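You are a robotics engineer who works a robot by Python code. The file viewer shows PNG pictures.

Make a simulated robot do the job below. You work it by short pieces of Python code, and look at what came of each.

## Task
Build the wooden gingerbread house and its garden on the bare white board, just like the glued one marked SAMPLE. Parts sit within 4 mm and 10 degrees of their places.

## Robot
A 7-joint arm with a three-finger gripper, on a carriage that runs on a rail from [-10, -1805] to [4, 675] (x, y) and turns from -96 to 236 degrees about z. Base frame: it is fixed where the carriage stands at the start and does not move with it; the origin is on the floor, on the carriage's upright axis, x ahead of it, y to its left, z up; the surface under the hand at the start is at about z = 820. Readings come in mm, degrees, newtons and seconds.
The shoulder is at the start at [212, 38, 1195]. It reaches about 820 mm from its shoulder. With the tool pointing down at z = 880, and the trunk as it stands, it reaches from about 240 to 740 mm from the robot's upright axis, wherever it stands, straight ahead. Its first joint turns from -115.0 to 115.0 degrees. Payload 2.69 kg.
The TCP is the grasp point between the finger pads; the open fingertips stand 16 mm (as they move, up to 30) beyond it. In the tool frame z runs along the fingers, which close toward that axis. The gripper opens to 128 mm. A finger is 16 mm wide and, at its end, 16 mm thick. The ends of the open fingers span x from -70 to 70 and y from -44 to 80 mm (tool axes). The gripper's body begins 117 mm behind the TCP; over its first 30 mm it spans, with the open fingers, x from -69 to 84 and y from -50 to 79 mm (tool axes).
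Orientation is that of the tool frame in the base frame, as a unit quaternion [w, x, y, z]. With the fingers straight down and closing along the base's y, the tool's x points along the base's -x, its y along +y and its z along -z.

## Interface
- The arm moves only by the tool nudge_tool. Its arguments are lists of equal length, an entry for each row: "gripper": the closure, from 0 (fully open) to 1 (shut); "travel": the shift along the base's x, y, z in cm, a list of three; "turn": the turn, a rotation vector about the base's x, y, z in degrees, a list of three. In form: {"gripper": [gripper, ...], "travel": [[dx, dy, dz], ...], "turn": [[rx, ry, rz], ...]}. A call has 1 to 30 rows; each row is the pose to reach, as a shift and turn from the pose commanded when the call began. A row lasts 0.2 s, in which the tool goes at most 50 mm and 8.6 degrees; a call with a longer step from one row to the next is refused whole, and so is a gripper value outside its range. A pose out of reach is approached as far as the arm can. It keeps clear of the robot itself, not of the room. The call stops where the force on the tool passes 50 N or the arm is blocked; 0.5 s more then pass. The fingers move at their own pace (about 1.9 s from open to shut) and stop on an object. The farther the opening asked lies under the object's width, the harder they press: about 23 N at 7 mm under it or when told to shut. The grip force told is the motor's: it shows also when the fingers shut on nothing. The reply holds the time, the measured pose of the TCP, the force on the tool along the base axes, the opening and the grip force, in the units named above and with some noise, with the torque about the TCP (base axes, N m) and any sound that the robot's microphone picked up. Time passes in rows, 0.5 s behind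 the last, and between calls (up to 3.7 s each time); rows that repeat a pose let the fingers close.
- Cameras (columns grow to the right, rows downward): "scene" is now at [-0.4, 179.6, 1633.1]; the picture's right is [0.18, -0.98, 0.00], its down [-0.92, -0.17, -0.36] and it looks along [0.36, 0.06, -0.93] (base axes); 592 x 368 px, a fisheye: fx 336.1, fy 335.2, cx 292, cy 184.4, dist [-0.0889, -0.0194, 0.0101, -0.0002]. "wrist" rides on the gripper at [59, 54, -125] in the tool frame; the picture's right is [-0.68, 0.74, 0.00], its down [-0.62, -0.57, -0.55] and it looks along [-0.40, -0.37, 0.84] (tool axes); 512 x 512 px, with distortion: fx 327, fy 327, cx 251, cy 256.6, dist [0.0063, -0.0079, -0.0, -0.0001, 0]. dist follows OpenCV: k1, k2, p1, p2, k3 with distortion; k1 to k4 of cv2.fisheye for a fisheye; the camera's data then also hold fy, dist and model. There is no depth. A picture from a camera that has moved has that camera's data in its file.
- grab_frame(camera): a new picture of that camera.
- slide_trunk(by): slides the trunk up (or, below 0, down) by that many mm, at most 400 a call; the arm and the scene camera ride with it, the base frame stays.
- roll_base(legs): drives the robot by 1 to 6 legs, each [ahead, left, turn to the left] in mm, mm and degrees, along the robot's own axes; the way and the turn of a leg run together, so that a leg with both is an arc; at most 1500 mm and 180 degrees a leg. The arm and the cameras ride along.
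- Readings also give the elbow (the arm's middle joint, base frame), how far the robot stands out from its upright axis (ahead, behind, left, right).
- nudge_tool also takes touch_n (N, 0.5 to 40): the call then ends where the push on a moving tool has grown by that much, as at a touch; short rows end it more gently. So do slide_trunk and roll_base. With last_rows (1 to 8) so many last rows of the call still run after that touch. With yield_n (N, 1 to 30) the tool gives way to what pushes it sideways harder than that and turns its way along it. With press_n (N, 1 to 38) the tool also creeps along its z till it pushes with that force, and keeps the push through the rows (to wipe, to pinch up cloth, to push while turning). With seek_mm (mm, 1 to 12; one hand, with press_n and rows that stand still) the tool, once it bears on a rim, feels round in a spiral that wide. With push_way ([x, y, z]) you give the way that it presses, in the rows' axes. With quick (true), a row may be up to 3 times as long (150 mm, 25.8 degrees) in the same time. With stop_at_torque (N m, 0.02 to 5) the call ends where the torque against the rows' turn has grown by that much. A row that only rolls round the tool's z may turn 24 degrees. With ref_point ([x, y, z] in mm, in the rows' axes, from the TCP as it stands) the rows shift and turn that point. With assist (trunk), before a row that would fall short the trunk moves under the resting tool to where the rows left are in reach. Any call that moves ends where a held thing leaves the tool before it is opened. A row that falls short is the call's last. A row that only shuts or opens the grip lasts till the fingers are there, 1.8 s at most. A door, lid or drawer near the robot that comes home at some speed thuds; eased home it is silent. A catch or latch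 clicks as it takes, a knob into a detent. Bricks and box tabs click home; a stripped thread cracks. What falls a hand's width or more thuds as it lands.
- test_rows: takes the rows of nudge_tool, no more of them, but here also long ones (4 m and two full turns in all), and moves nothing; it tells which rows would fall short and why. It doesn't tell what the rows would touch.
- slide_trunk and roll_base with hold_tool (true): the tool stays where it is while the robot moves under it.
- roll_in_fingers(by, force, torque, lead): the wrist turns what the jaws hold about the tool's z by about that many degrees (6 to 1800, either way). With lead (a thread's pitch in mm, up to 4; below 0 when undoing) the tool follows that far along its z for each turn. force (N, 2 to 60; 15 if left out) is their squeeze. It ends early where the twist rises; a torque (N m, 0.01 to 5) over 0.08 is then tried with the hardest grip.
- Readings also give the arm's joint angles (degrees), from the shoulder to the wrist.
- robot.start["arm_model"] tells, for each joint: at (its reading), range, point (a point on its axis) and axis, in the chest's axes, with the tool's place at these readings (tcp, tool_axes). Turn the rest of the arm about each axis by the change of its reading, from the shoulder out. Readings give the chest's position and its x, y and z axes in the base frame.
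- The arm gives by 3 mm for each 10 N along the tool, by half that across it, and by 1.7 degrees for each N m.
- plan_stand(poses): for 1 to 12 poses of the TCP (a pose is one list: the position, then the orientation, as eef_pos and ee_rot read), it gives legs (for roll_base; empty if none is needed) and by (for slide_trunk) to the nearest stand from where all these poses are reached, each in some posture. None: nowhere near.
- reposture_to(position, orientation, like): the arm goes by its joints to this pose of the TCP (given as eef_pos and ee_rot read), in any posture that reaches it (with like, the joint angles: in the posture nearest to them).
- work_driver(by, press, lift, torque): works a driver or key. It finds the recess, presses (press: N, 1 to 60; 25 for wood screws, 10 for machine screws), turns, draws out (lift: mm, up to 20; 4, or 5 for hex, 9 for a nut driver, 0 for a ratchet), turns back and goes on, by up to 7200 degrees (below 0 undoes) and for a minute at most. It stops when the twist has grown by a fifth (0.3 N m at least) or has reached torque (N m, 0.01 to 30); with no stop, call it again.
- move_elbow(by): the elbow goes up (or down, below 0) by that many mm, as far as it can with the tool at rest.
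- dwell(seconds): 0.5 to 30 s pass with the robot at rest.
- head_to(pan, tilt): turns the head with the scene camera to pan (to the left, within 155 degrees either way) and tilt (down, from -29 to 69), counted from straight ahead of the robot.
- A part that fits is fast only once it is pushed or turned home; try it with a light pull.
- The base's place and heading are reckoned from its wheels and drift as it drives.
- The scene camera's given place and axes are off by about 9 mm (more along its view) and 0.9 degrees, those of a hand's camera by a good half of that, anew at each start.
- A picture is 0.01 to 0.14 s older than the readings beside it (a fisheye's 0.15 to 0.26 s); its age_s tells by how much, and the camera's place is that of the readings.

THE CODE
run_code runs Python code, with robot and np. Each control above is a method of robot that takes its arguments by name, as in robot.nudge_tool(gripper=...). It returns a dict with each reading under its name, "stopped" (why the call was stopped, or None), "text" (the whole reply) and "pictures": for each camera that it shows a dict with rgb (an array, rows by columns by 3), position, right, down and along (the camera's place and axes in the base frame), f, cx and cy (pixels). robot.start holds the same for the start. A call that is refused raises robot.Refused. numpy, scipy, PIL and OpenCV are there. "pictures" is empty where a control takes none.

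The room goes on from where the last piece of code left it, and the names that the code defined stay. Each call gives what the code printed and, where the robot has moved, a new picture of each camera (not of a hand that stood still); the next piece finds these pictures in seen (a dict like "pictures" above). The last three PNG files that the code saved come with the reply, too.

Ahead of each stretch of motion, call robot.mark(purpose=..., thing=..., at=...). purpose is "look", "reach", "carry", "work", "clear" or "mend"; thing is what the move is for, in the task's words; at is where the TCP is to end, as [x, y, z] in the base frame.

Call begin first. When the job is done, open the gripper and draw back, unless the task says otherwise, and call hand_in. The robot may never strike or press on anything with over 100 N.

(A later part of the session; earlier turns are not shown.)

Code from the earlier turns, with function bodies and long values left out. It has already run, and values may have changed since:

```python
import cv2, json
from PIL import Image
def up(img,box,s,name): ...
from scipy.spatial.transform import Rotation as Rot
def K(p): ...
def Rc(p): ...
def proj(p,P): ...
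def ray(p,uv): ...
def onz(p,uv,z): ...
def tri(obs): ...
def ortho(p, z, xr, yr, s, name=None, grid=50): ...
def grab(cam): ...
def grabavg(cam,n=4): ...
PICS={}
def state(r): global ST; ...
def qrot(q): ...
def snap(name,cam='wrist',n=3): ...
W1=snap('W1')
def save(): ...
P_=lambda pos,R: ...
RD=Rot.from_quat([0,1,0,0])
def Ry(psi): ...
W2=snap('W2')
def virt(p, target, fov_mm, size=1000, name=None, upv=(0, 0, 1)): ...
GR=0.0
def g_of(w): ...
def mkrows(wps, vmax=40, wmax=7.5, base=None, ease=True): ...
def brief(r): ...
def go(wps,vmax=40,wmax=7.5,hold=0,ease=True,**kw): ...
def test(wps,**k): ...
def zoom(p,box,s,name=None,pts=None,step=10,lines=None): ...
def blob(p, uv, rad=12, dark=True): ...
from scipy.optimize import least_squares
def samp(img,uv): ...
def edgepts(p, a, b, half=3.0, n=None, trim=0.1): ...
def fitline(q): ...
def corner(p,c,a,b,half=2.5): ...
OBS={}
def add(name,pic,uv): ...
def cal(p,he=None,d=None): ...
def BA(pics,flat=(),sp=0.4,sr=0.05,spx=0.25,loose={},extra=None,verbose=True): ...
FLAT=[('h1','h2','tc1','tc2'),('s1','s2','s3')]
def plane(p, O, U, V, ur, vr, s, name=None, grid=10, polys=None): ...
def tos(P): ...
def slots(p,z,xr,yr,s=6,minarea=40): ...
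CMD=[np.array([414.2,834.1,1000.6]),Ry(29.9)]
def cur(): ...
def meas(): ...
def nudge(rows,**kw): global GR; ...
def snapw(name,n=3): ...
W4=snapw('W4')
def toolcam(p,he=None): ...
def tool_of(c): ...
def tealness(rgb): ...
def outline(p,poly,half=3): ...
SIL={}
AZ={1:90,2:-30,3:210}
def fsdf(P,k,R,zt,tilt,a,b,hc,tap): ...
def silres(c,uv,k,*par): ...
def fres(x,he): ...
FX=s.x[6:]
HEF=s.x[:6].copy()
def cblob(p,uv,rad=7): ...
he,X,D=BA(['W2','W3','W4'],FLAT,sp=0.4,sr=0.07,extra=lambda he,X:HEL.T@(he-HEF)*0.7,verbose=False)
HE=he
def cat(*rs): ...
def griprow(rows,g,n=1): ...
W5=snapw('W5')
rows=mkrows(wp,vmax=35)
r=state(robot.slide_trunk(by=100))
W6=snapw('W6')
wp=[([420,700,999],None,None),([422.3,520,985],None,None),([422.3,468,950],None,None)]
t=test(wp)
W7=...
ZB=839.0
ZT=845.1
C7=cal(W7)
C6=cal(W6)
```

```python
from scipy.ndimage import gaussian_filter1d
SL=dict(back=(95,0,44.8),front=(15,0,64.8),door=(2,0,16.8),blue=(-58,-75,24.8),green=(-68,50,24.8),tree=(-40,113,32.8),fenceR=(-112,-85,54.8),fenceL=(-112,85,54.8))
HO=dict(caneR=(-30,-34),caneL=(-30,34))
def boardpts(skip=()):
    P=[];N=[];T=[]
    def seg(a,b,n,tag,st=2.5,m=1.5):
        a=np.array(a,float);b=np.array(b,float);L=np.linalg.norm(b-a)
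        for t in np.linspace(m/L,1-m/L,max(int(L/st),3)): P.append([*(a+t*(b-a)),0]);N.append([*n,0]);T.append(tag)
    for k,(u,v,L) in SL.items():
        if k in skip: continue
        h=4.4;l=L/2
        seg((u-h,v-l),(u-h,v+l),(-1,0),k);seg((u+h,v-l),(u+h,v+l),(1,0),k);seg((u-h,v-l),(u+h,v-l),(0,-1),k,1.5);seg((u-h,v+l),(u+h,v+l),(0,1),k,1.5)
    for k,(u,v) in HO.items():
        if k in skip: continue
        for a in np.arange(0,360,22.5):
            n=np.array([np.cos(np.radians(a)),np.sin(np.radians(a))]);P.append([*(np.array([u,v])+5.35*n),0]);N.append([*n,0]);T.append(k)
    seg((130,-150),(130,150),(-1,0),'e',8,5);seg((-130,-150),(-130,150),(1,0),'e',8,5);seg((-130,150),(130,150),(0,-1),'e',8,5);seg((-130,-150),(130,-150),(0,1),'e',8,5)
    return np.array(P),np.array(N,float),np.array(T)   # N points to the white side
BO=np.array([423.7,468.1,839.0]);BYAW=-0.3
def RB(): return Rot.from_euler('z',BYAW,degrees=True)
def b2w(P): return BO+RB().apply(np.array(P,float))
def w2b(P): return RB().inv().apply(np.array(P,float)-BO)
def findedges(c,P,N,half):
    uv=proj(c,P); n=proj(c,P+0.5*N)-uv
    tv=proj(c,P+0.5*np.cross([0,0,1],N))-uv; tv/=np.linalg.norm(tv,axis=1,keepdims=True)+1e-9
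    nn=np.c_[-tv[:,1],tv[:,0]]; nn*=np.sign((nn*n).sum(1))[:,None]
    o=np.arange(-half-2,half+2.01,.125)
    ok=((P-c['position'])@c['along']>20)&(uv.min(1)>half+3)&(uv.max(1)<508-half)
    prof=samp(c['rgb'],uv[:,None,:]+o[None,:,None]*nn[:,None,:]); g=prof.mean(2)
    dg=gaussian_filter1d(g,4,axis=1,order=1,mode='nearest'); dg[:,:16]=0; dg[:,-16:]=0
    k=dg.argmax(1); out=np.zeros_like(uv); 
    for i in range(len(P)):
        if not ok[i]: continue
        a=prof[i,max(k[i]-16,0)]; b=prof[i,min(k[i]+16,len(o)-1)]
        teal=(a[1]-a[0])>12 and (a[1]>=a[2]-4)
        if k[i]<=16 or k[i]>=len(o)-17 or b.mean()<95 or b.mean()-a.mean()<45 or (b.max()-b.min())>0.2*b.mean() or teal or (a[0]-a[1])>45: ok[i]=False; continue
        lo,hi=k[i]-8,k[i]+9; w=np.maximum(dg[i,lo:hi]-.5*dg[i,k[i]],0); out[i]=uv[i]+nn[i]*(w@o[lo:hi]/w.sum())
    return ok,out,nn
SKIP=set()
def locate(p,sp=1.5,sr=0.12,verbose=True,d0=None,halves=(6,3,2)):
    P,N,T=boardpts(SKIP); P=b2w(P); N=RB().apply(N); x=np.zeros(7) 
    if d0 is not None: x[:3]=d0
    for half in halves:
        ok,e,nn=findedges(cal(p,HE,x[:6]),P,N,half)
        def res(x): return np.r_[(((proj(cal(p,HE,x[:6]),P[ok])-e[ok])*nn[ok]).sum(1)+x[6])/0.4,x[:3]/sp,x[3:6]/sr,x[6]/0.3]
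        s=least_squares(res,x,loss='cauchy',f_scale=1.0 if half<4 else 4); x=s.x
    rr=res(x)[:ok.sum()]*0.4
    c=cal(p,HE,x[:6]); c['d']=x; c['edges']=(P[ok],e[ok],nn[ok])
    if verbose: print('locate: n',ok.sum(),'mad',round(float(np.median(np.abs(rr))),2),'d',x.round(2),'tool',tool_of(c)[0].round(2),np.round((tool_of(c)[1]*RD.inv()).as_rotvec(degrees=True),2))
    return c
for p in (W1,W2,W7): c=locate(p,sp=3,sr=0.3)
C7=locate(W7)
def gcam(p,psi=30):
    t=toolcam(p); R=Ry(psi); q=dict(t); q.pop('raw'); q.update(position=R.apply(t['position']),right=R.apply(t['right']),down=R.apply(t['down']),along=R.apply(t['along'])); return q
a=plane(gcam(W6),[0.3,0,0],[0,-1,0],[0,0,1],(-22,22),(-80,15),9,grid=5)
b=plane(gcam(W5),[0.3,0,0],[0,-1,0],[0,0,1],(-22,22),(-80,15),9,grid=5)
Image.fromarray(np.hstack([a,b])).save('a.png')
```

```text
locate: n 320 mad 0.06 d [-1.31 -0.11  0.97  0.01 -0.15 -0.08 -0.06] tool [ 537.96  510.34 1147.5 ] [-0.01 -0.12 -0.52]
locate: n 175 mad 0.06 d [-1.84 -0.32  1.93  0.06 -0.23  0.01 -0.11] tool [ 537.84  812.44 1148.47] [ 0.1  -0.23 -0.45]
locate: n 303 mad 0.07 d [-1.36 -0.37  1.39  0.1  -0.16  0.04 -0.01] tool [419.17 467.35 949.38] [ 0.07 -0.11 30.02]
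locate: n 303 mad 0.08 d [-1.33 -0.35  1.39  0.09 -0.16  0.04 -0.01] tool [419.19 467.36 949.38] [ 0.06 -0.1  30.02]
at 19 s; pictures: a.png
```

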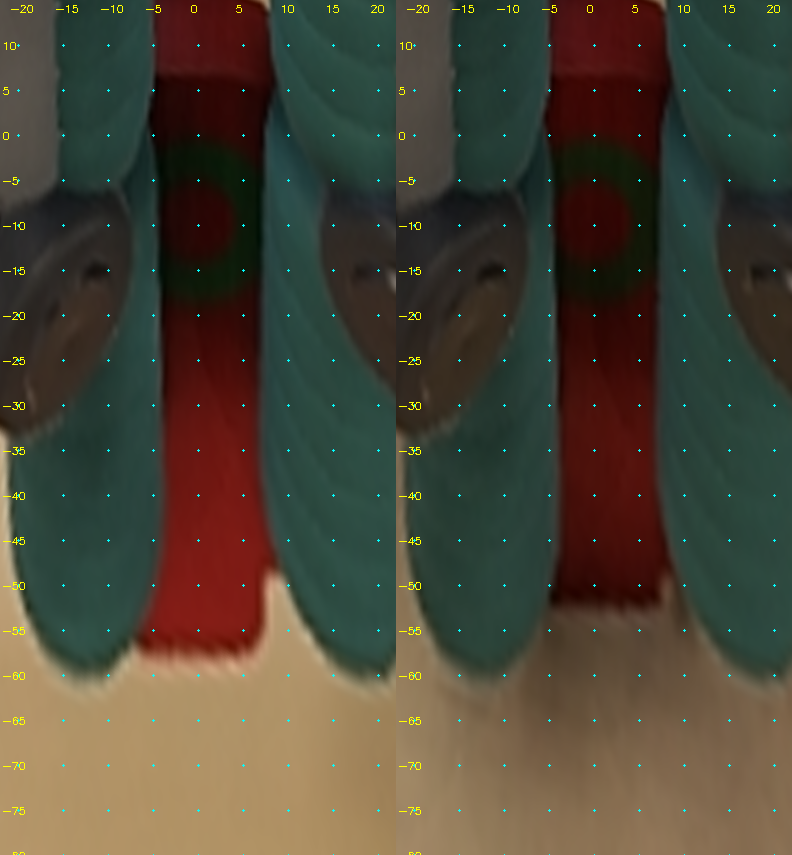

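```python
def tealedge(p,poly): return outline(p,poly,2.5)
SIL['W6',2]=tealedge(W6,[(212.5,226),(215,214),(220,208),(228,205.7),(236,207.5),(242,214),(244,222),(242.5,256)])
SIL['W6',1]=tealedge(W6,[(267,243),(263.3,210),(265,202),(270,197),(278,195),(286,196.5),(292,202),(294.5,209)])
def fres(x,he):
    c=toolcam(W4,he); r=[]
    for (n,k),uv in SIL.items():
        R,zt,tl={'W1':x[0:3],'W4':x[3:6],'W6':x[10:13]}[n]
        r.append(silres(c,uv,k,R,zt,tl,*x[6:10])/0.15/np.sqrt(len(uv)/8))
    r.append([(x[1]-16)/0.7,(x[0]-72)/1.0,(x[11]-x[4])/1.0,x[12]/2,(x[4]-30)/0.7])
    return np.concatenate(r)
s=least_squares(lambda y:np.r_[fres(y[6:],y[:6]),y[:3]/3,y[3:6]/0.35],np.r_[HEF,FX,15,30,0],loss='soft_l1')
cov=np.linalg.inv(s.jac.T@s.jac); print(s.cost,s.x.round(2),np.sqrt(np.diag(cov)).round(2),sep='\n')
HEF=s.x[:6].copy(); FX=s.x[6:]; HEL=np.linalg.cholesky(np.linalg.inv(cov[:6,:6]))
add('h1','W6',blob(W6,proj(cal(W6),X['h1'])[0],9))
for n in('dB1','dB2'):
    for k in('W5','W6'):
        try: add(n,k,cblob(PICS[k],proj(cal(PICS[k]),X[n])[0],6))
        except Exception as e: print(n,k,e)
def quad(p,q):
    q=np.array(q,float); return np.array([corner(p,q[i],q[i-1],q[(i+1)%4],2) for i in range(4)])
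qs=quad(W6,[(243.3,158),(263.7,153.3),(265.6,163.5),(245.5,168.3)]); print(onz(cal(W6),qs,ZT).round(2))
tc=proj(cal(W6),[X['tc1'],X['tc2'],X['tc1']+[0,40,0],X['tc1']+[-40,0,0],X['tc2']+[40,0,0],X['tc2']+[0,40,0]]); print(tc.round(1))
add('tc2','W6',corner(W6,tc[1],tc[4],tc[5]))
zoom(W6,(0,0,512,330),2.5,'a.png',pts=np.array([o['W6'] for o in OBS.values() if 'W6' in o]),step=20)
zoom(W5,(0,130,512,400),2.5,'b.png',pts=np.array([o['W5'] for o in OBS.values() if 'W5' in o]),step=20);
```

```text
33.04491702413051
[-3.68  2.09  0.13  0.48  0.09  0.41 70.05 16.17  0.83 30.27 29.87  1.23  7.71  7.69  5.85 -0.04 14.5  28.42  0.94]
[0.35 1.04 1.07 0.23 0.12 0.05 0.45 0.52 0.44 0.22 0.53 0.37 0.09 0.07 1.33 0.06 0.15 0.56 0.4 ]
[[411.78 824.09 845.1 ]
 [411.81 841.77 845.1 ]
 [420.96 841.96 845.1 ]
 [420.8  823.79 845.1 ]]
[[136.2 296.3]
 [  3.1  47.9]
 [170.7 289.9]
 [120.4 267.1]
 [ 34.7 106.9]
 [ 53.4  32.6]]
at 19 s; pictures: a.png, b.png
```

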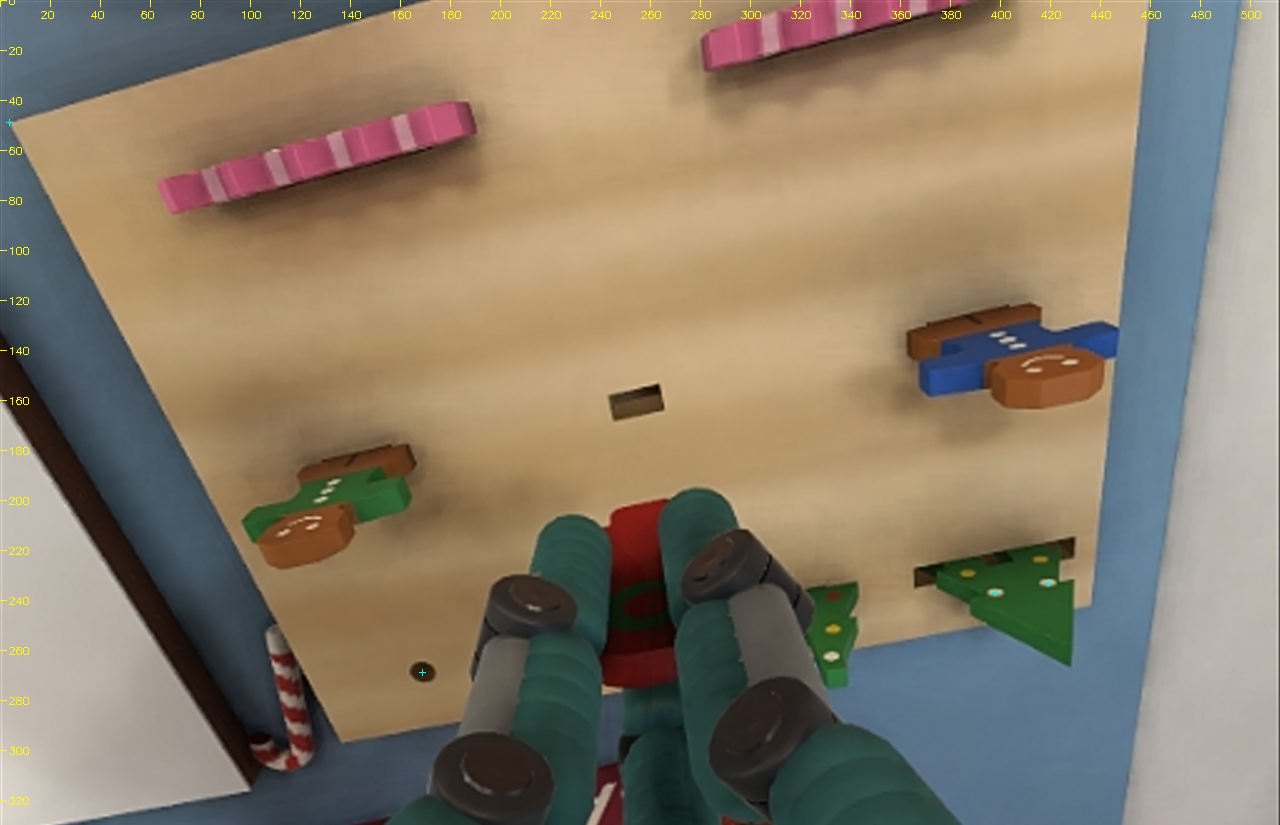

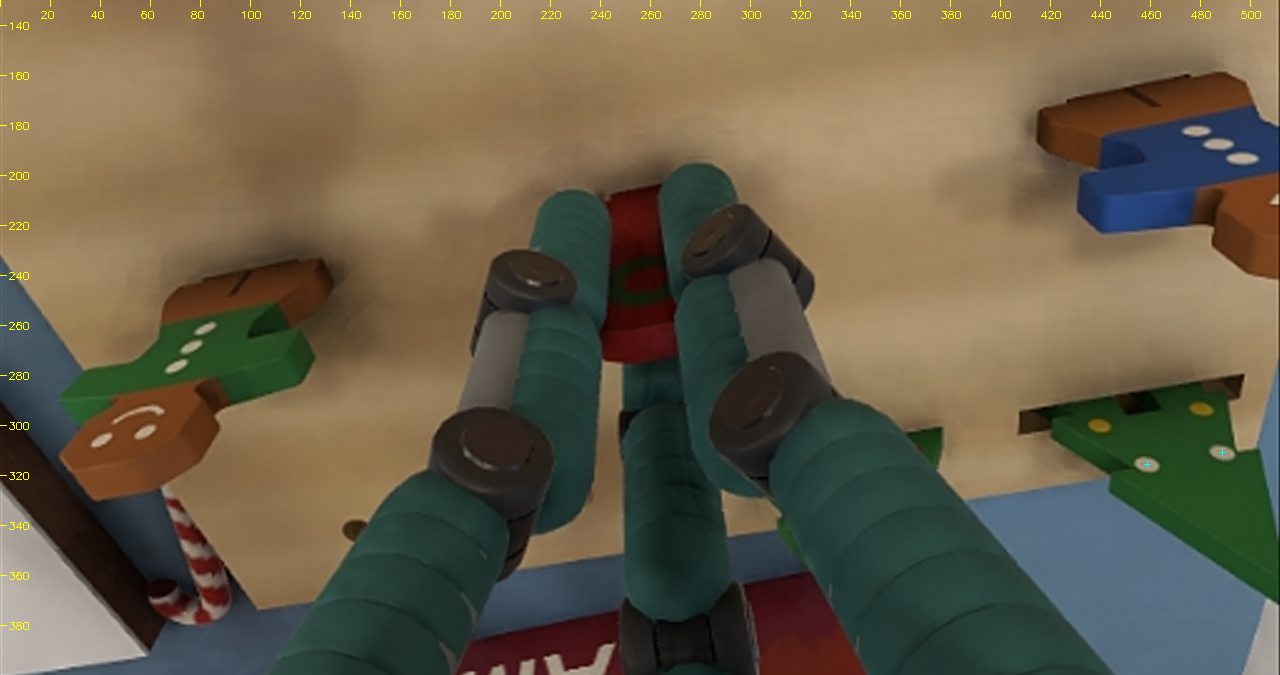

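```python
add('tc1','W5',corner(W5,(103,373.5),(70,335),(135,368)));add('tc1','W6',corner(W6,(137,296.7),(124,272),(175,289.5)))
add('bc1','W5',corner(W5,(59,392),(20,343),(5,399)));add('bc1','W6',corner(W6,(100,316.3),(50,235),(20,329)))
for n,o in dict(gb1={'W5':(82,261),'W4':(110,224.3)},gb3={'W5':(70.5,276.3),'W4':(103,234.3)},bb1={'W5':(478,182),'W4':(434,155.7)},bb3={'W5':(496.7,193),'W4':(445.5,162.7)},ge1={'W5':(40.5,306),'W4':(81,254)},ge2={'W5':(58,302.5),'W4':(95.5,251.3)}).items():
    for k,uv in o.items(): add(n,k,cblob(PICS[k],uv,5))
def BA2(pics,boardpics,sp=0.5,sr=0.07,loose={}):
    global BO,BYAW,HE
    names=[n for n,o in OBS.items() if sum(k in pics for k in o)>=2]
    X0=np.array([tri([(cal(PICS[k]),uv) for k,uv in OBS[n].items() if k in pics])[0] for n in names])
    E={}
    for k in boardpics:
        c=locate(PICS[k],sp=2,sr=.2,verbose=False); P,e,nn=c['edges']; E[k]=(w2b(P),e,nn)
    def res(x):
        he=x[:6]; B=x[6:10]; D=x[10:10+6*len(pics)].reshape(-1,6); X=x[10+6*len(pics):].reshape(-1,3)
        r=[HEL.T@(he-HEF)*0.7]; Rb=Rot.from_euler('z',B[3],degrees=True)
        for k,d in zip(pics,D):
            a,b=loose.get(k,(sp,sr)); r+= [d[:3]/a,d[3:]/b]
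            c=cal(PICS[k],he,d); idx=[i for i,n in enumerate(names) if k in OBS[n]]
            if idx: r.append(((proj(c,X[idx])-np.array([OBS[names[i]][k] for i in idx]))/0.25).ravel())
            if k in E:
                P,e,nn=E[k]; r.append(((proj(c,B[:3]+Rb.apply(P))-e)*nn).sum(1)/0.5)
        for grp in FLAT:
            z=np.array([X[names.index(n),2] for n in grp if n in names]); 
            if len(z)>1: r.append((z-z.mean())/0.3)
        if 'bc1' in names: r.append((X[names.index('bc1')]-B[:3]-Rb.apply([130,150,0]))/0.15)
        return np.concatenate(r)
    s=least_squares(res,np.r_[HE,BO,BYAW,np.zeros(6*len(pics)),X0.ravel()],loss='soft_l1',f_scale=1.5)
    sd=np.sqrt(np.diag(np.linalg.inv(s.jac.T@s.jac)))
    HE=s.x[:6];BO=s.x[6:9];BYAW=s.x[9]
    X=dict(zip(names,s.x[10+6*len(pics):].reshape(-1,3))); D=dict(zip(pics,s.x[10:10+6*len(pics)].reshape(-1,6)))
    print('he',HE.round(2),sd[:6].round(2),'board',s.x[6:10].round(2),sd[6:10].round(2),'cost',round(s.cost,1))
    for k in D: print(k,D[k].round(2),tool_of(cal(PICS[k],HE,D[k]))[0].round(1),PICS[k].get('cmd',[0])[0])
    return X,D
X,D=BA2(['W2','W3','W4','W5','W6','W7'],['W2','W7'])
for n in X: print(n,X[n].round(1),[round(float(np.linalg.norm(proj(cal(PICS[k],HE,D[k]),X[n])[0]-uv)),1) for k,uv in OBS[n].items()])
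ZT=X['h1'][2];ZB=BO[2]
C={k:cal(PICS[k],HE,D[k]) for k in D}
qs3=onz(C['W6'],qs,ZT); print(qs3.round(2)); tp,tR=tool_of(C['W5']); print('slot in grip',(qs3-tp).round(2), (tR*RD.inv()).as_rotvec(degrees=True))
```

```text
he [-4.01  1.16  0.68  0.27  0.21  0.44] [0.17 0.65 1.47 0.06 0.06 0.05] board [424.79 468.13 837.42  -0.31] [0.7  0.35 1.52 0.07] cost 26.0
W2 [-0.05 -0.28  0.41 -0.01 -0.04 -0.03] [ 539.2  812.3 1146.8] 0
W3 [ 0.51  0.35 -0.87  0.01  0.02  0.08] [ 414.8  834.5 1000.9] 0
W4 [-0.12 -0.11  0.08 -0.   -0.   -0.01] [411.5 833.4 942. ] [412.1 833.7 942. ]
W5 [-0.22  0.3   0.18 -0.    0.    0.03] [411.4 833.1 896.8] [412.6 833.3 899. ]
W6 [ 0.   -0.21 -0.4   0.02  0.04 -0.05] [412.1 833.5 996.7] [412.6 833.3 999. ]
W7 [-0.04 -0.02  0.33 -0.02 -0.04  0.01] [420.2 467.4 948.2] [422.3 468.  950. ]
h1 [506.1 722.3 843.5] [0.1, 0.0, 0.1]
h2 [506.4 792.5 843.5] [0.1, 0.1, 0.0]
tc1 [534.1 674.1 843.4] [0.1, 0.0, 0.1, 0.1]
tc2 [297.7 675.1 843.4] [0.2, 0.1, 0.0]
bc1 [555.6 617.5 837.4] [0.1, 0.1, 0.0, 0.1, 0.1]
s1 [586.2 875.2 896.3] [0.1, 0.1]
s2 [608.6 574.7 896.3] [0.2, 0.1]
s3 [847.6 895.3 896.5] [0.1, 0.2]
s4 [584.1 874.9 821.8] [0.0, 0.0]
dA1 [503.3 863.7 889.5] [0.0, 0.0]
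dA2 [503.2 881.7 889.7] [0.0, 0.0]
dA3 [503.4 859.7 873.2] [0.0, 0.0]
dB1 [503.8 944.1 869.2] [0.0, 0.0, 0.1, 0.1]
dB2 [503.9 962.1 869.2] [0.1, 0.0, 0.0, 0.1]
gb1 [412.6 732.1 868.5] [0.0, 0.1]
gb3 [412.5 732.3 883. ] [0.0, 0.0]
bb1 [413.9 943.9 868.1] [0.0, 0.0]
bb3 [413.8 943.9 882.5] [0.0, 0.0]
ge1 [412.5 728.  905.1] [0.0, 0.0]
ge2 [412.4 737.1 905.2] [0.1, 0.1]
[[412.15 824.17 843.45]
 [412.21 841.89 843.45]
 [421.38 842.07 843.45]
 [421.2  823.86 843.45]]
slot in grip [[  0.77  -8.89 -53.32]
 [  0.82   8.82 -53.32]
 [  9.99   9.01 -53.32]
 [  9.82  -9.2  -53.32]] [-0.08983449  0.04933142 30.06041168]
at 19 s; pictures: none, as the robot has not moved
```

```python
ZTAB=821.6
TRUE=[None,None]
def fix(name,n=3,**k):
    # picture + board fit: where the tool truly is
    p=snapw(name,n); c=locate(p,**k); C[name]=c; TRUE[0],TRUE[1]=tool_of(c); return c
def aim(pos,R=None):
    # commanded pose that brings the true pose to pos,R
    pc=CMD[0]+(np.array(pos,float)-TRUE[0]); return pc,(CMD[1] if R is None else R*TRUE[1].inv()*CMD[1])
TRUE[0],TRUE[1]=tool_of(C['W7'])
tgt=b2w([2,0,0])-[5.35,-0.06,0]; print(tgt)
pc,Rk=aim([tgt[0],tgt[1],903],Ry(30))
go([(pc,Rk,None)],vmax=15,hold=1)
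c=fix('W8',sp=0.7,sr=0.08)
def slotpoly(k):
    u,v,L=SL[k]; return b2w([[u-4.4,v-L/2,0],[u-4.4,v+L/2,0],[u+4.4,v+L/2,0],[u+4.4,v-L/2,0],[u-4.4,v-L/2,0]])
print('off',TRUE[0]-tgt)
zoom(c,(200,160,320,280),7,'a.png',lines=[proj(c,slotpoly('door'))]);
```

```text
[421.44429895 468.17938151 837.41585508]
t 20.1 pos [422.7, 468.6, 904.2] rotvec vs down [ 0.   0.  29.9] F [0.1, 0.6, 0.0] T [-0.02, 0.02, -0.04] w 14.8 gf 22.5 J [51.8, -42.0, 61.9, 127.0, 2.9, -10.3, -38.1] STOP: None
    ["joints allow a turn about the tool's z of: [230.0, -300.0]"]
    meas-plan [-0.8 -0.2 -0.6] [-0.   0.  -0.1]
W8 cam in tool (meas, cmd) [  59.    54.9 -124.2] [  59.6   55.3 -123.6]
locate: n 217 mad 0.08 d [ 0.81  0.34 -0.32 -0.08  0.13  0.    0.05] tool [423.27 469.17 902.76] [-0.09  0.06 29.97]
off [ 1.82365498  0.98844728 65.34568199]
at 20 s; pictures: scene, wrist, a.png
```

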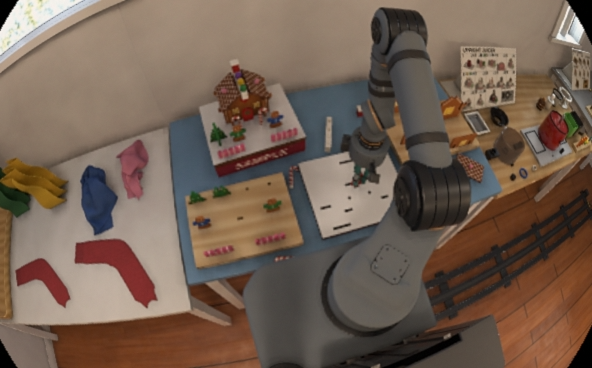

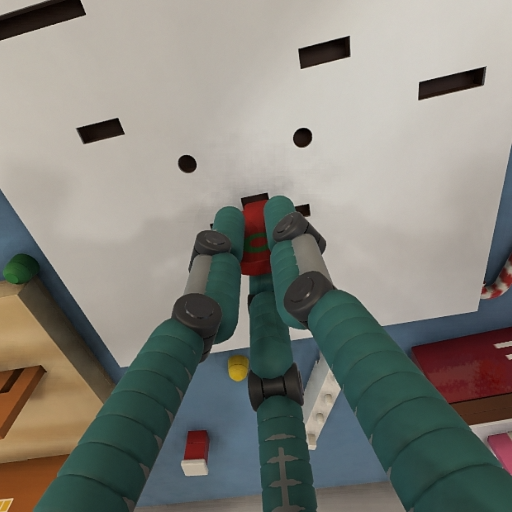

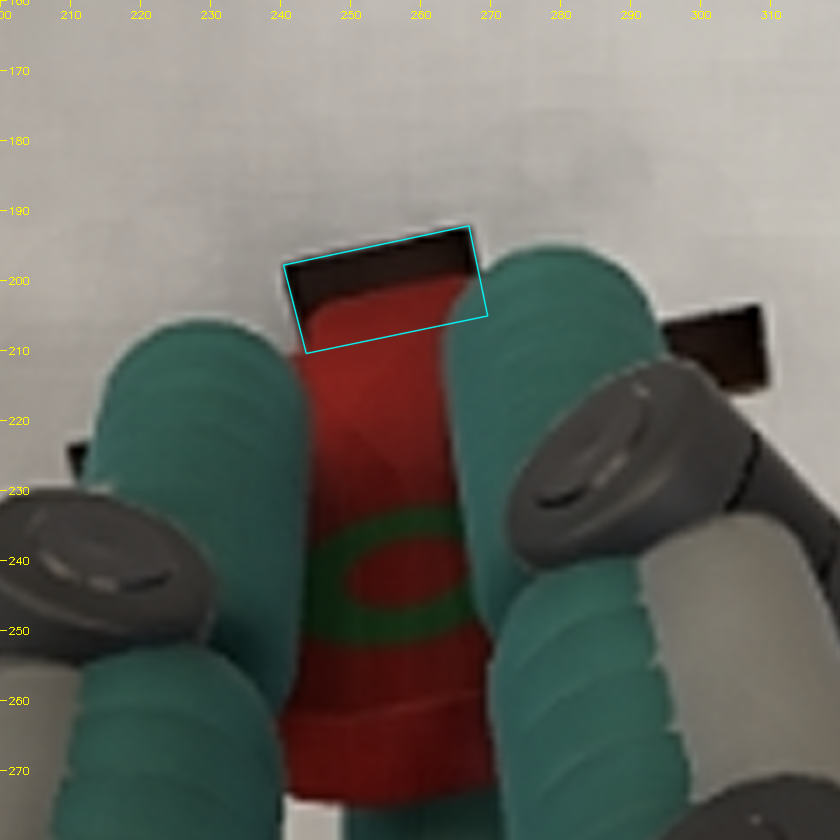

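```python
pc,Rk=aim([tgt[0],tgt[1],901.5])
go([(pc,Rk,None)],vmax=15,hold=1,ease=False)
c=fix('W9',sp=0.7,sr=0.08)
print('off',TRUE[0]-tgt)
```

```text
t 20.5 pos [421.1, 467.6, 903.3] rotvec vs down [ 0.   0.  29.9] F [-0.6, 0.0, -0.2] T [0.02, 0.03, 0.0] w 14.8 gf 23.1 J [52.2, -42.0, 62.1, 127.3, 2.8, -11.0, -38.0] STOP: None
    ["joints allow a turn about the tool's z of: [230.0, -300.0]"]
    meas-plan [-0.6 -0.2 -0.3] [-0.   0.  -0.1]
W9 cam in tool (meas, cmd) [  60.1   54.2 -125.8] [  60.5   54.4 -125.6]
locate: n 219 mad 0.08 d [ 0.48  0.97 -2.03 -0.09  0.11  0.06  0.02] tool [420.84 467.69 901.79] [-0.06 -0.   29.96]
off [-0.60302311 -0.48871303 64.37626846]
at 21 s; pictures: scene, wrist
```

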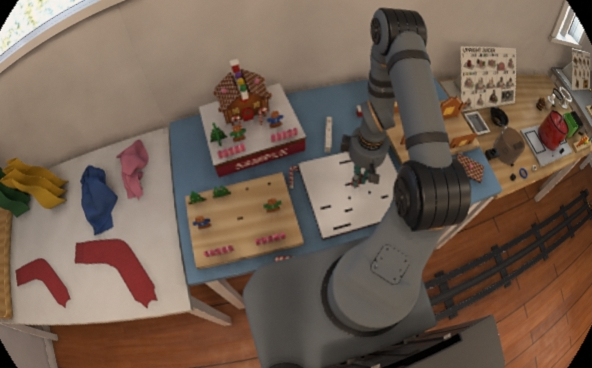

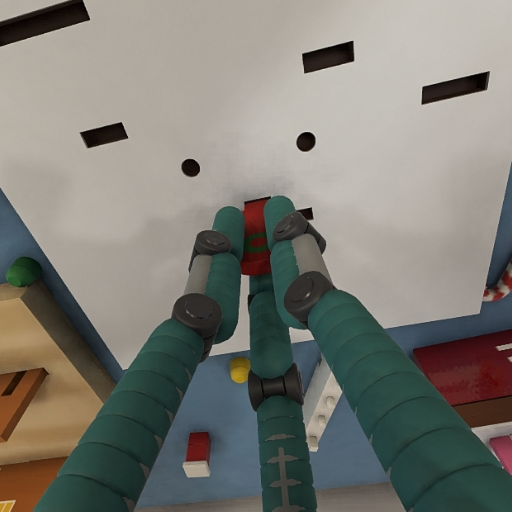

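```python
c=fix('W9b',sp=1.0,sr=0.08)
print('off',TRUE[0]-tgt)
for i in range(3):
    p=grab('wrist'); print(p['age_s'],p['position']); locate(p,sp=1.0,sr=0.08)
```

```text
W9b cam in tool (meas, cmd) [  60.1   54.2 -125.8] [  60.5   54.4 -125.6]
locate: n 219 mad 0.08 d [ 0.48  0.97 -2.03 -0.09  0.11  0.06  0.02] tool [420.84 467.69 901.79] [-0.06  0.   29.96]
off [-0.60241087 -0.48844754 64.375736  ]
0.022 [ 342.   484.6 1029.1]
locate: n 219 mad 0.08 d [ 0.48  0.98 -2.03 -0.09  0.12  0.06  0.02] tool [420.84 467.69 901.79] [-0.06  0.   29.96]
0.022 [ 342.   484.6 1029.1]
locate: n 219 mad 0.08 d [ 0.48  0.98 -2.03 -0.09  0.11  0.06  0.02] tool [420.84 467.69 901.79] [-0.06  0.   29.96]
0.022 [ 342.   484.6 1029.1]
locate: n 219 mad 0.08 d [ 0.49  0.98 -2.03 -0.09  0.12  0.06  0.02] tool [420.84 467.69 901.79] [-0.06  0.   29.96]
at 21 s; pictures: none, as the robot has not moved
```

```python
def down(dz,dxy=(0,0),touch=4,step=2.5,g=None,**kw):
    n=int(np.ceil(abs(dz)/step)); g=GR if g is None else g
    rows=dict(gripper=[g]*n,travel=[[dxy[0]/10,dxy[1]/10,-dz*(i+1)/n/10] for i in range(n)],turn=[[0,0,0]]*n)
    return nudge(rows,touch_n=touch,**kw)
down(17,(0.3,0.4),touch=5)
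c=fix('W10',sp=1.0,sr=0.08)
print('off',TRUE[0]-tgt)
zoom(c,(200,160,320,280),6,'a.png');
```

```text
t 22.4 pos [421.1, 467.2, 890.6] rotvec vs down [ 0.   0.1 29.9] F [-1.5, -0.5, 0.2] T [0.02, 0.02, 0.0] w 14.8 gf 23.0 J [52.0, -41.8, 64.5, 125.7, 3.1, -11.7, -37.9] STOP: stopped in row 7: the force on the tool changed by as much as was asked; the commanded pose now lies on the row's line, as far along as the tool got
    ["joints allow a turn about the tool's z of: [230.0, -300.0]", "stopped in row 7: the force on the tool changed by as much as was asked; the commanded pose now lies on the row's line, as far along as the tool got"]
    meas-plan [-0.9 -1.   4. ] [-0.1  0.1 -0.1]
W10 cam in tool (meas, cmd) [  58.3   54.8 -126.3] [  57.8   54.9 -126.4]
locate: n 194 mad 0.09 d [-0.07 -0.15 -0.86 -0.02  0.09 -0.06  0.04] tool [421.49 467.67 890.68] [-0.03  0.15 29.97]
off [ 0.04092675 -0.51341901 53.25981361]
at 22 s; pictures: scene, wrist, a.png
```

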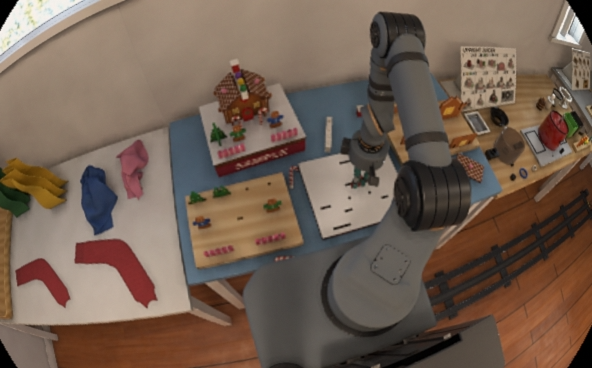

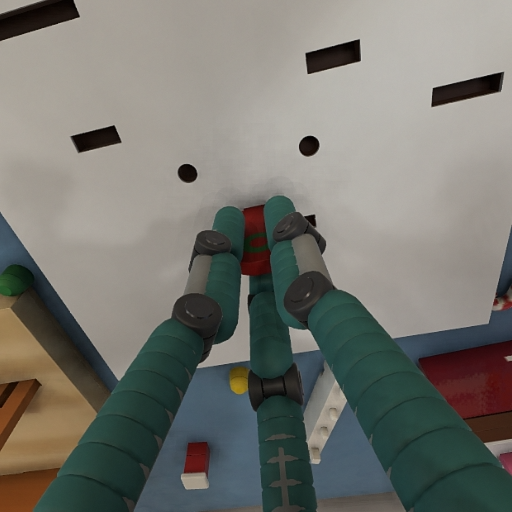

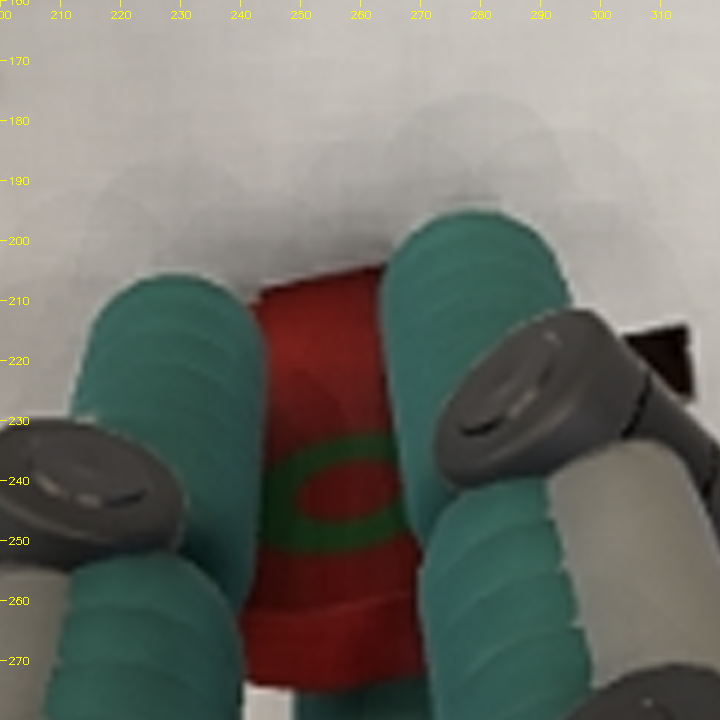

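```python
tc_=toolcam(W6)
def fpt(k,r,t,z):
    az=np.radians(AZ[k]); return np.array([r*np.cos(az)-t*np.sin(az),r*np.sin(az)+t*np.cos(az),z])
for nm,u2,u1 in [('closed distal',(212.5,238.5),(283,225.5)),('closed mid',(199,310),(300,291)),('46 distal',(175,227.5),(317,198)),('46 mid',(145,294),(348,257.5)),('open distal',(50,215),(438,127))]:
    s=least_squares(lambda x:np.r_[proj(tc_,fpt(2,x[0],x[1],x[2]))[0]-u2,proj(tc_,fpt(1,x[0],-x[1],x[2]))[0]-u1],[25,10,-10]); print(nm,s.x.round(1),s.fun.round(1))
zc=ZTAB+5
a=ortho(C['W7'],zc,(465,575),(600,690),6,grid=10);b=ortho(C['W5'],zc,(465,575),(600,690),6,grid=10);c_=ortho(C['W2'],zc,(465,575),(600,690),6,grid=10)
Image.fromarray(np.hstack([a,b,c_])).save('a.png')
ortho(PICS['S3'],zc,(210,330),(640,840),5,'b.png',grid=20);
```

```text
closed distal [ 22.2  11.7 -19. ] [ 0.1  0.7 -0.1 -0.7]
closed mid [ 22.2   9.5 -55.4] [-0.1 -0.4  0.1  0.4]
46 distal [ 36.9   9.2 -13.4] [ 0.1  0.3 -0.1 -0.3]
46 mid [ 37.8   8.6 -53.2] [ 0.2  0.9 -0.2 -0.9]
open distal [ 78.1   6.8 -22.4] [-0. -0.  0.  0.]
at 22 s; pictures: a.png, b.png
```

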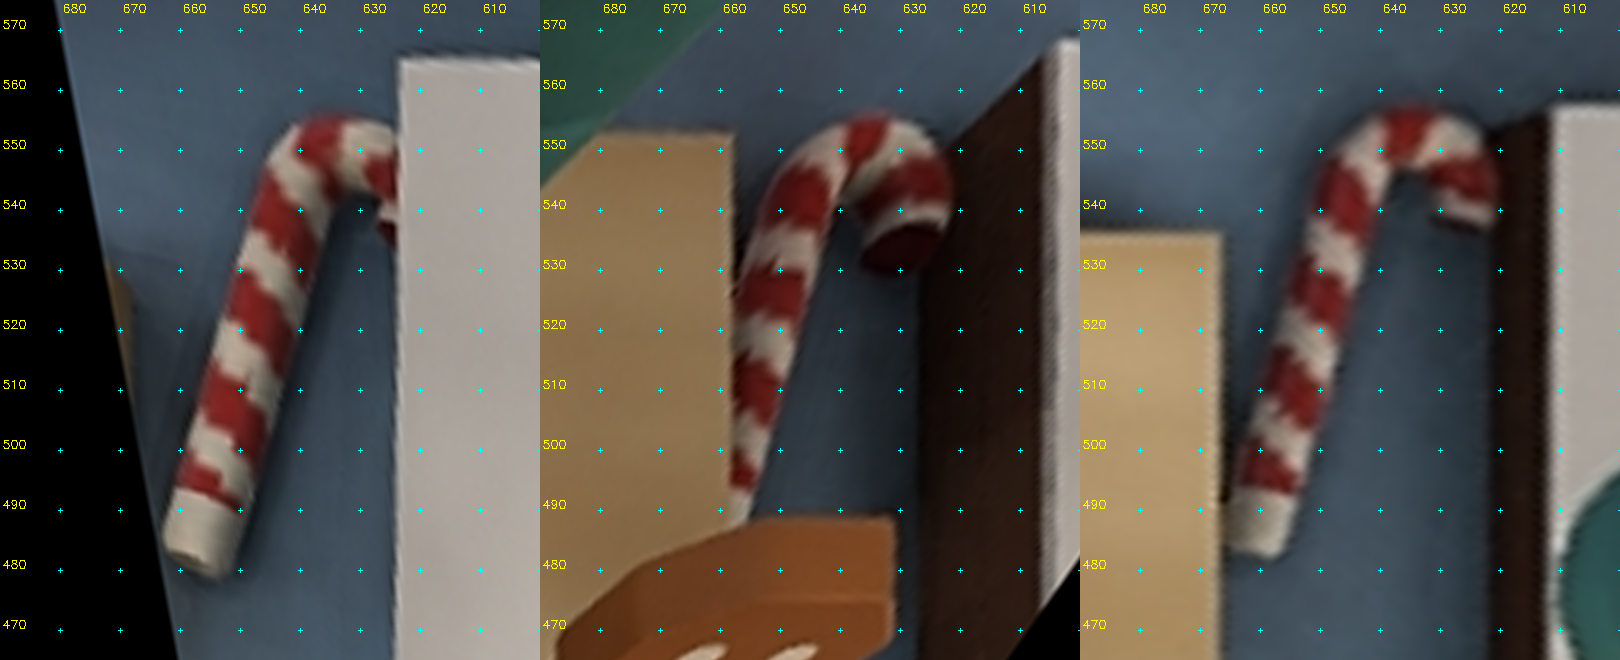

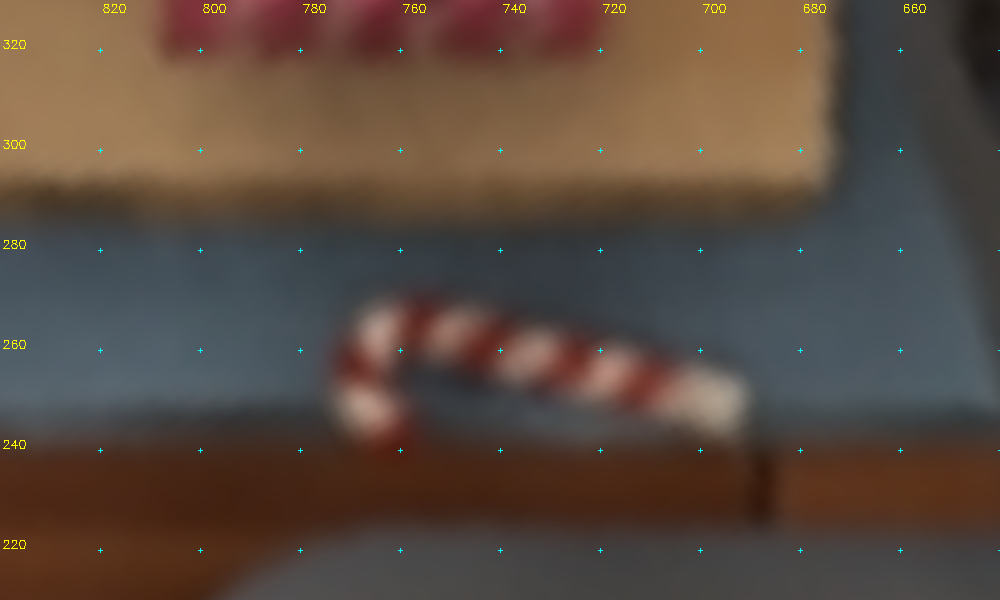

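```python
robot.mark(purpose='work',thing='door',at=[421.5,468,889])
go([(CMD[0]+[0,0,-3.5],None,None)],hold=2,ease=False)
c=fix('W11',sp=1.0,sr=0.08)
print('off',TRUE[0]-tgt)
zoom(c,(200,160,320,280),6,'a.png');
```

```text
t 23.1 pos [420.8, 467.3, 890.4] rotvec vs down [-0.1 -0.2 30. ] F [0.6, -0.5, 11.3] T [0.0, -0.03, 0.03] w 14.0 gf 22.9 J [52.1, -41.9, 64.6, 125.8, 3.2, -12.1, -37.8] STOP: None
    ['mean force: [-0.37, -0.14, 11.31]', "joints allow a turn about the tool's z of: [230.0, -300.0]"]
    meas-plan [-0.3  0.1  3.3] [-0.1 -0.2  0. ]
W11 cam in tool (meas, cmd) [  57.6   53.9 -125.7] [  58.1   54.6 -128.6]
locate: n 194 mad 0.1 d [-0.9   0.46 -0.11 -0.    0.02 -0.03  0.05] tool [421.17 467.74 890.54] [-0.16 -0.12 29.95]
off [-0.27746827 -0.44080559 53.12418736]
at 23 s; pictures: scene, wrist, a.png
```

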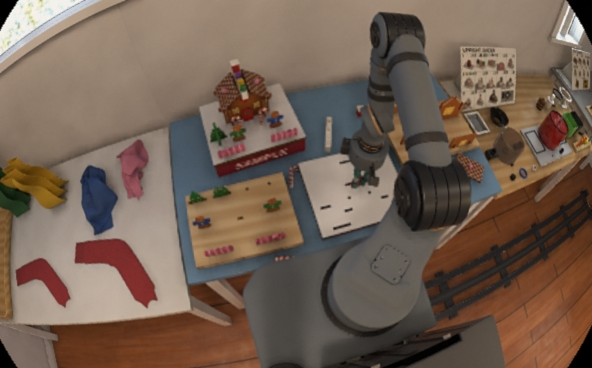

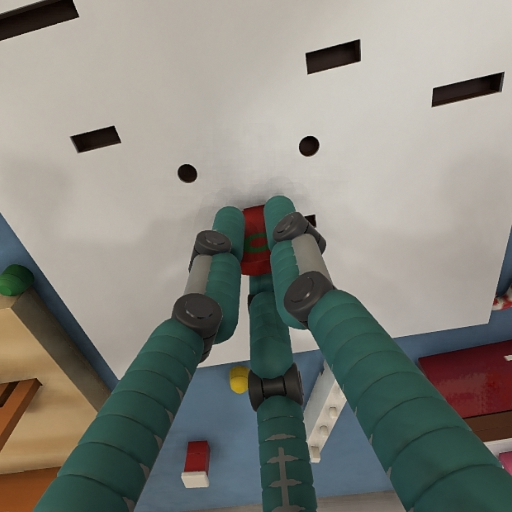

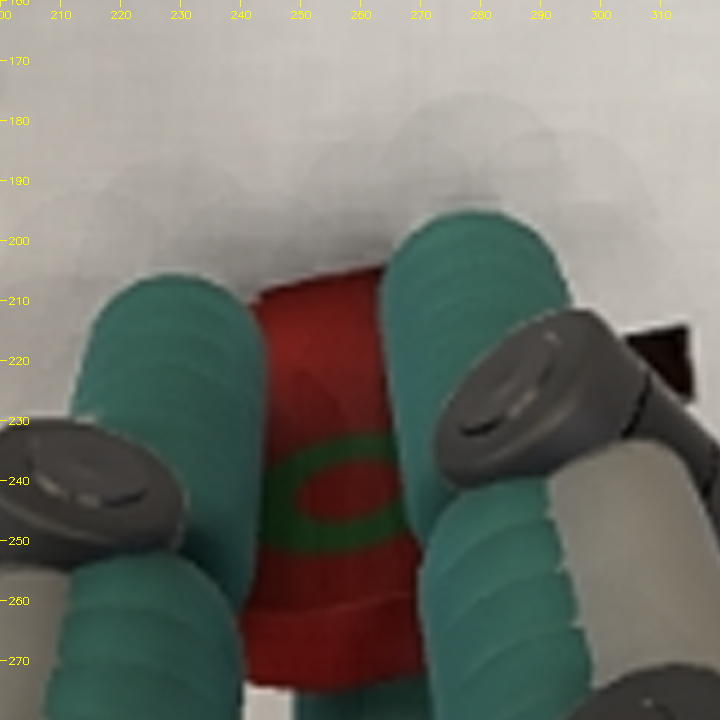

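```python
def toolR(z,up,az):
    # tool z along z; tool azimuth az (deg) points along up
    z=np.array(z,float);z/=np.linalg.norm(z);up=np.array(up,float);up=up-z*(up@z);up/=np.linalg.norm(up)
    M=np.c_[up,np.cross(z,up),z]; return Rot.from_matrix(M)*Rot.from_euler('z',-az,degrees=True)
hR=b2w([-30,-34,0]);hL=b2w([-30,34,0])
for el in (0,5,20,45):
    z=np.array([np.cos(np.radians(el)),0,-np.sin(np.radians(el))])
    for nm,h,az in(('R',hR,0),('L',hL,60)):
        pos=h+[0,0,37]-24*z
        print(el,nm,robot.plan_stand(poses=[P_(pos,toolR(z,[0,0,1],az))])['text'].replace('\n',' '))
print('pick2',robot.plan_stand(poses=[P_([527,652,850],Ry(168))])['text'])
print('pick1',robot.plan_stand(poses=[P_([262,738,850],Ry(-42))])['text'])
for el in (0,10):
    z=np.array([-np.cos(np.radians(el)),0,-np.sin(np.radians(el))])
    print('far',el,robot.plan_stand(poses=[P_(hR+[0,0,37]-24*z,toolR(z,[0,0,1],60))])['text'].replace('\n',' '))
```

```text
0 R legs: [] by: 0.0
0 L legs: [] by: 0.0
5 R legs: [] by: 0.0
5 L legs: [] by: 0.0
20 R legs: [] by: 0.0
20 L legs: [] by: 0.0
45 R legs: [] by: 0.0
45 L legs: [] by: 0.0
pick2 legs: []
by: 0.0
pick1 legs: []
by: 0.0
far 0 legs: None by: None
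far 10 legs: None by: None
at 23 s; pictures: scene, wrist
```

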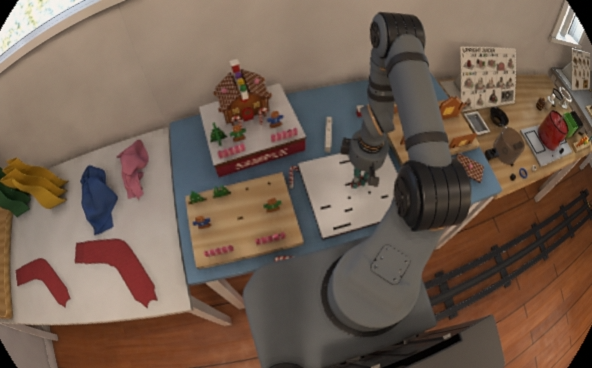

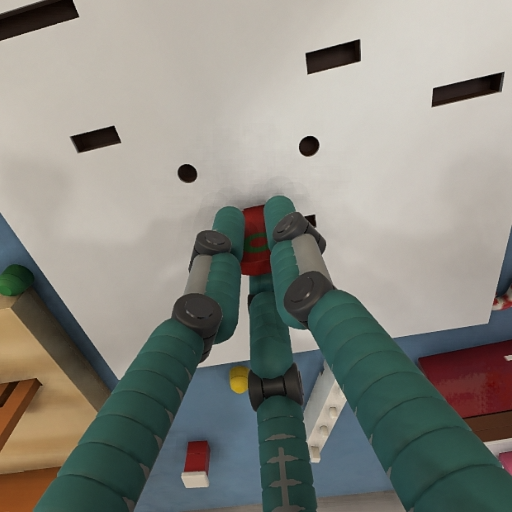

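```python
AM=robot.start['arm_model']; A0=np.array(AM['at']); AP=np.array(AM['point']); AA=np.array(AM['axis']); AA/=np.linalg.norm(AA,axis=1,keepdims=True); ARG=np.array(AM['range'])
def fk(q,chest=None,yaw=None):
    ch=np.array(ST['chest position'] if chest is None else chest,float)
    if yaw is None: a=ST['chest axes'][0]; yaw=np.degrees(np.arctan2(a[1],a[0]))
    R=Rot.from_euler('z',yaw,degrees=True).as_matrix(); t=ch.copy(); pts=[]
    for i in range(7):
        pts.append(R@AP[i]+t)
        Ri=cv2.Rodrigues(AA[i]*np.radians(q[i]-A0[i]))[0]
        t=t+R@(AP[i]-Ri@AP[i]); R=R@Ri
    return R@np.array(AM['tcp'])+t,Rot.from_matrix(R@np.array(AM['tool_axes']).T),np.array(pts)
p,R,pts=fk(ST['joint angles']); print(p,ST['eef_pos'],(R*RD.inv()).as_rotvec(degrees=True)); print(pts.round(0),ST['chest position'])
def ik(pos,R,q0,chest=None,w=0.02):
    def res(q):
        p,Rr,_=fk(q,chest); return np.r_[p-pos,(Rr*R.inv()).as_rotvec(degrees=True)*5,(q-q0)*w]
    s=least_squares(res,np.clip(q0,ARG[:,0]+.1,ARG[:,1]-.1),bounds=(ARG[:,0],ARG[:,1])); return s.x,np.linalg.norm(s.fun[:6])
rng=np.random.default_rng(0)
for nm,h,az in(('R',hR,0),('L',hL,60)):
    pos=h+[-24,0,37];Rt=toolR([1,0,0],[0,0,1],az); sols=[]
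    for i in range(25):
        q,e=ik(pos,Rt,rng.uniform(ARG[:,0],ARG[:,1]),w=0.001)
        if e<1: sols.append(q)
    for q in sorted(sols,key=lambda q:q[0]): pts=fk(q)[2]; print(nm,q.round(0),'sh',pts[2].round(0),'el',pts[3].round(0),'wr',pts[5].round(0))
```

```text
[420.42770178 466.72794304 890.97360047] [420.8, 467.3, 890.4] [-0.06161863 -0.05591534 29.9103463 ]
[[  62.  642. 1215.]
 [ 158.  517. 1295.]
 [ 158.  517. 1315.]
 [ 427.  466. 1407.]
 [ 448.  462. 1327.]
 [ 420.  467. 1171.]
 [ 420.  467. 1101.]] [2.5, 642.2, 1315.1]
R [ -16.  132.  147.    2.  -66. -130. -105.] sh [ 214.  684. 1315.] el [ 157.  570. 1056.] wr [ 91. 434. 874.]
R [ -16.  132.  147.    2.  -66. -130. -105.] sh [ 214.  684. 1315.] el [ 157.  570. 1056.] wr [ 91. 434. 874.]
R [  -7.  126.  131.   42.  -81. -115. -136.] sh [ 218.  660. 1315.] el [ 123.  491. 1101.] wr [ 91. 434. 874.]
R [  42.   89.  130.   73. -102.  -89. -172.] sh [ 179.  536. 1315.] el [  51.  388. 1102.] wr [ 91. 434. 874.]
R [  42.   89.  130.   73. -102.  -89. -172.] sh [ 179.  536. 1315.] el [  51.  388. 1102.] wr [ 91. 434. 874.]
R [ 45.  85. 131.  74.  26.  88. -45.] sh [ 173.  530. 1315.] el [  46.  383. 1100.] wr [ 91. 434. 874.]
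R [  67. -131.  154.   80. -164.  144.   -7.] sh [ 122.  496. 1315.] el [ 165.  582. 1042.] wr [ 91. 434. 874.]
R [  67. -131.  154.   80. -164.  144.   -7.] sh [ 122.  496. 1315.] el [ 165.  582. 1042.] wr [ 91. 434. 874.]
R [  69. -135.  153.   80. -160.  140.   -4.] sh [ 118.  495. 1315.] el [ 158.  584. 1043.] wr [ 91. 434. 874.]
R [  69. -135.  153.   80. -160.  140.   -4.] sh [ 118.  495. 1315.] el [ 158.  584. 1043.] wr [ 91. 434. 874.]
R [  69. -135.  153.   80. -160.  140.   -4.] sh [ 118.  495. 1315.] el [ 158.  584. 1043.] wr [ 91. 434. 874.]
R [  69. -135.  153.   80.  129. -141.  -75.] sh [ 118.  495. 1315.] el [ 158.  584. 1043.] wr [ 91. 434. 874.]
R [ 71.  39. 136.  80.  46.  93. -63.] sh [ 112.  493. 1315.] el [  53.  331. 1083.] wr [ 91. 434. 874.]
R [ 77.  19. 137.  80.  52. 104. -70.] sh [  97.  488. 1315.] el [  78.  320. 1080.] wr [ 91. 434. 874.]
R [  85.  -14.  137.   80.  -31. -126. -172.] sh [  74.  485. 1315.] el [ 126.  325. 1080.] wr [ 91. 434. 874.]
R [  85.  -14.  137.   80.  -31. -126. -172.] sh [  74.  485. 1315.] el [ 126.  325. 1080.] wr [ 91. 434. 874.]
R [ 90. -32. 137.  80.  63. 139. -86.] sh [  60.  485. 1315.] el [ 149.  338. 1082.] wr [ 91. 434. 874.]
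R [112. -77. 132.  76.  80. 149. -78.] sh [   2.  497. 1315.] el [ 157.  388. 1096.] wr [ 91. 434. 874.]
L [ -6. 135. 128.  61.  19. 101. -99.] sh [ 219.  656. 1315.] el [  88.  499. 1110.] wr [ 91. 502. 874.]
L [  -6.  135.  128.   61.  -98. -101.  144.] sh [ 219.  656. 1315.] el [  88.  499. 1110.] wr [ 91. 502. 874.]
L [  -6.  135.  128.   61.  -98. -101.  144.] sh [ 219.  656. 1315.] el [  88.  499. 1110.] wr [ 91. 502. 874.]
L [  -5.  135.  128.   62.  -99. -101.  143.] sh [ 219.  654. 1315.] el [  87.  498. 1110.] wr [ 91. 502. 874.]
L [   2.  132.  128.   65. -104.  -97.  140.] sh [ 219.  634. 1315.] el [  77.  488. 1109.] wr [ 91. 502. 874.]
L [ 14. 126. 129.  70.  14.  90. -99.] sh [ 214.  602. 1315.] el [  58.  476. 1106.] wr [ 91. 502. 874.]
L [  41.  117.  133.   78. -136.  -72.  128.] sh [ 179.  536. 1315.] el [   7.  470. 1092.] wr [ 91. 502. 874.]
L [ 46. 116. 134.  79.   2.  69. -90.] sh [ 171.  528. 1315.] el [  -2.  473. 1089.] wr [ 91. 502. 874.]
L [ 71. 133. 141.  82. 164. -61. 158.] sh [ 112.  492. 1315.] el [ -28.  558. 1070.] wr [ 91. 502. 874.]
L [ 71. 133. 141.  82. 164. -61. 158.] sh [ 112.  492. 1315.] el [ -28.  558. 1070.] wr [ 91. 502. 874.]
L [  77.  -11.  146.   82.  -21. -137.  127.] sh [  97.  488. 1315.] el [ 152.  367. 1058.] wr [ 91. 502. 874.]
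L [  78.    1.  146.   82.  -42. -121.  114.] sh [  94.  488. 1315.] el [ 118.  357. 1058.] wr [ 91. 502. 874.]
L [  81.   28.  146.   82.   50.   90. -132.] sh [  85.  486. 1315.] el [  40.  363. 1057.] wr [ 91. 502. 874.]
L [  85. -131.  141.   81.  160.  164. -101.] sh [  74.  485. 1315.] el [ 182.  595. 1071.] wr [ 91. 502. 874.]
at 23 s; pictures: none, as the robot has not moved
```

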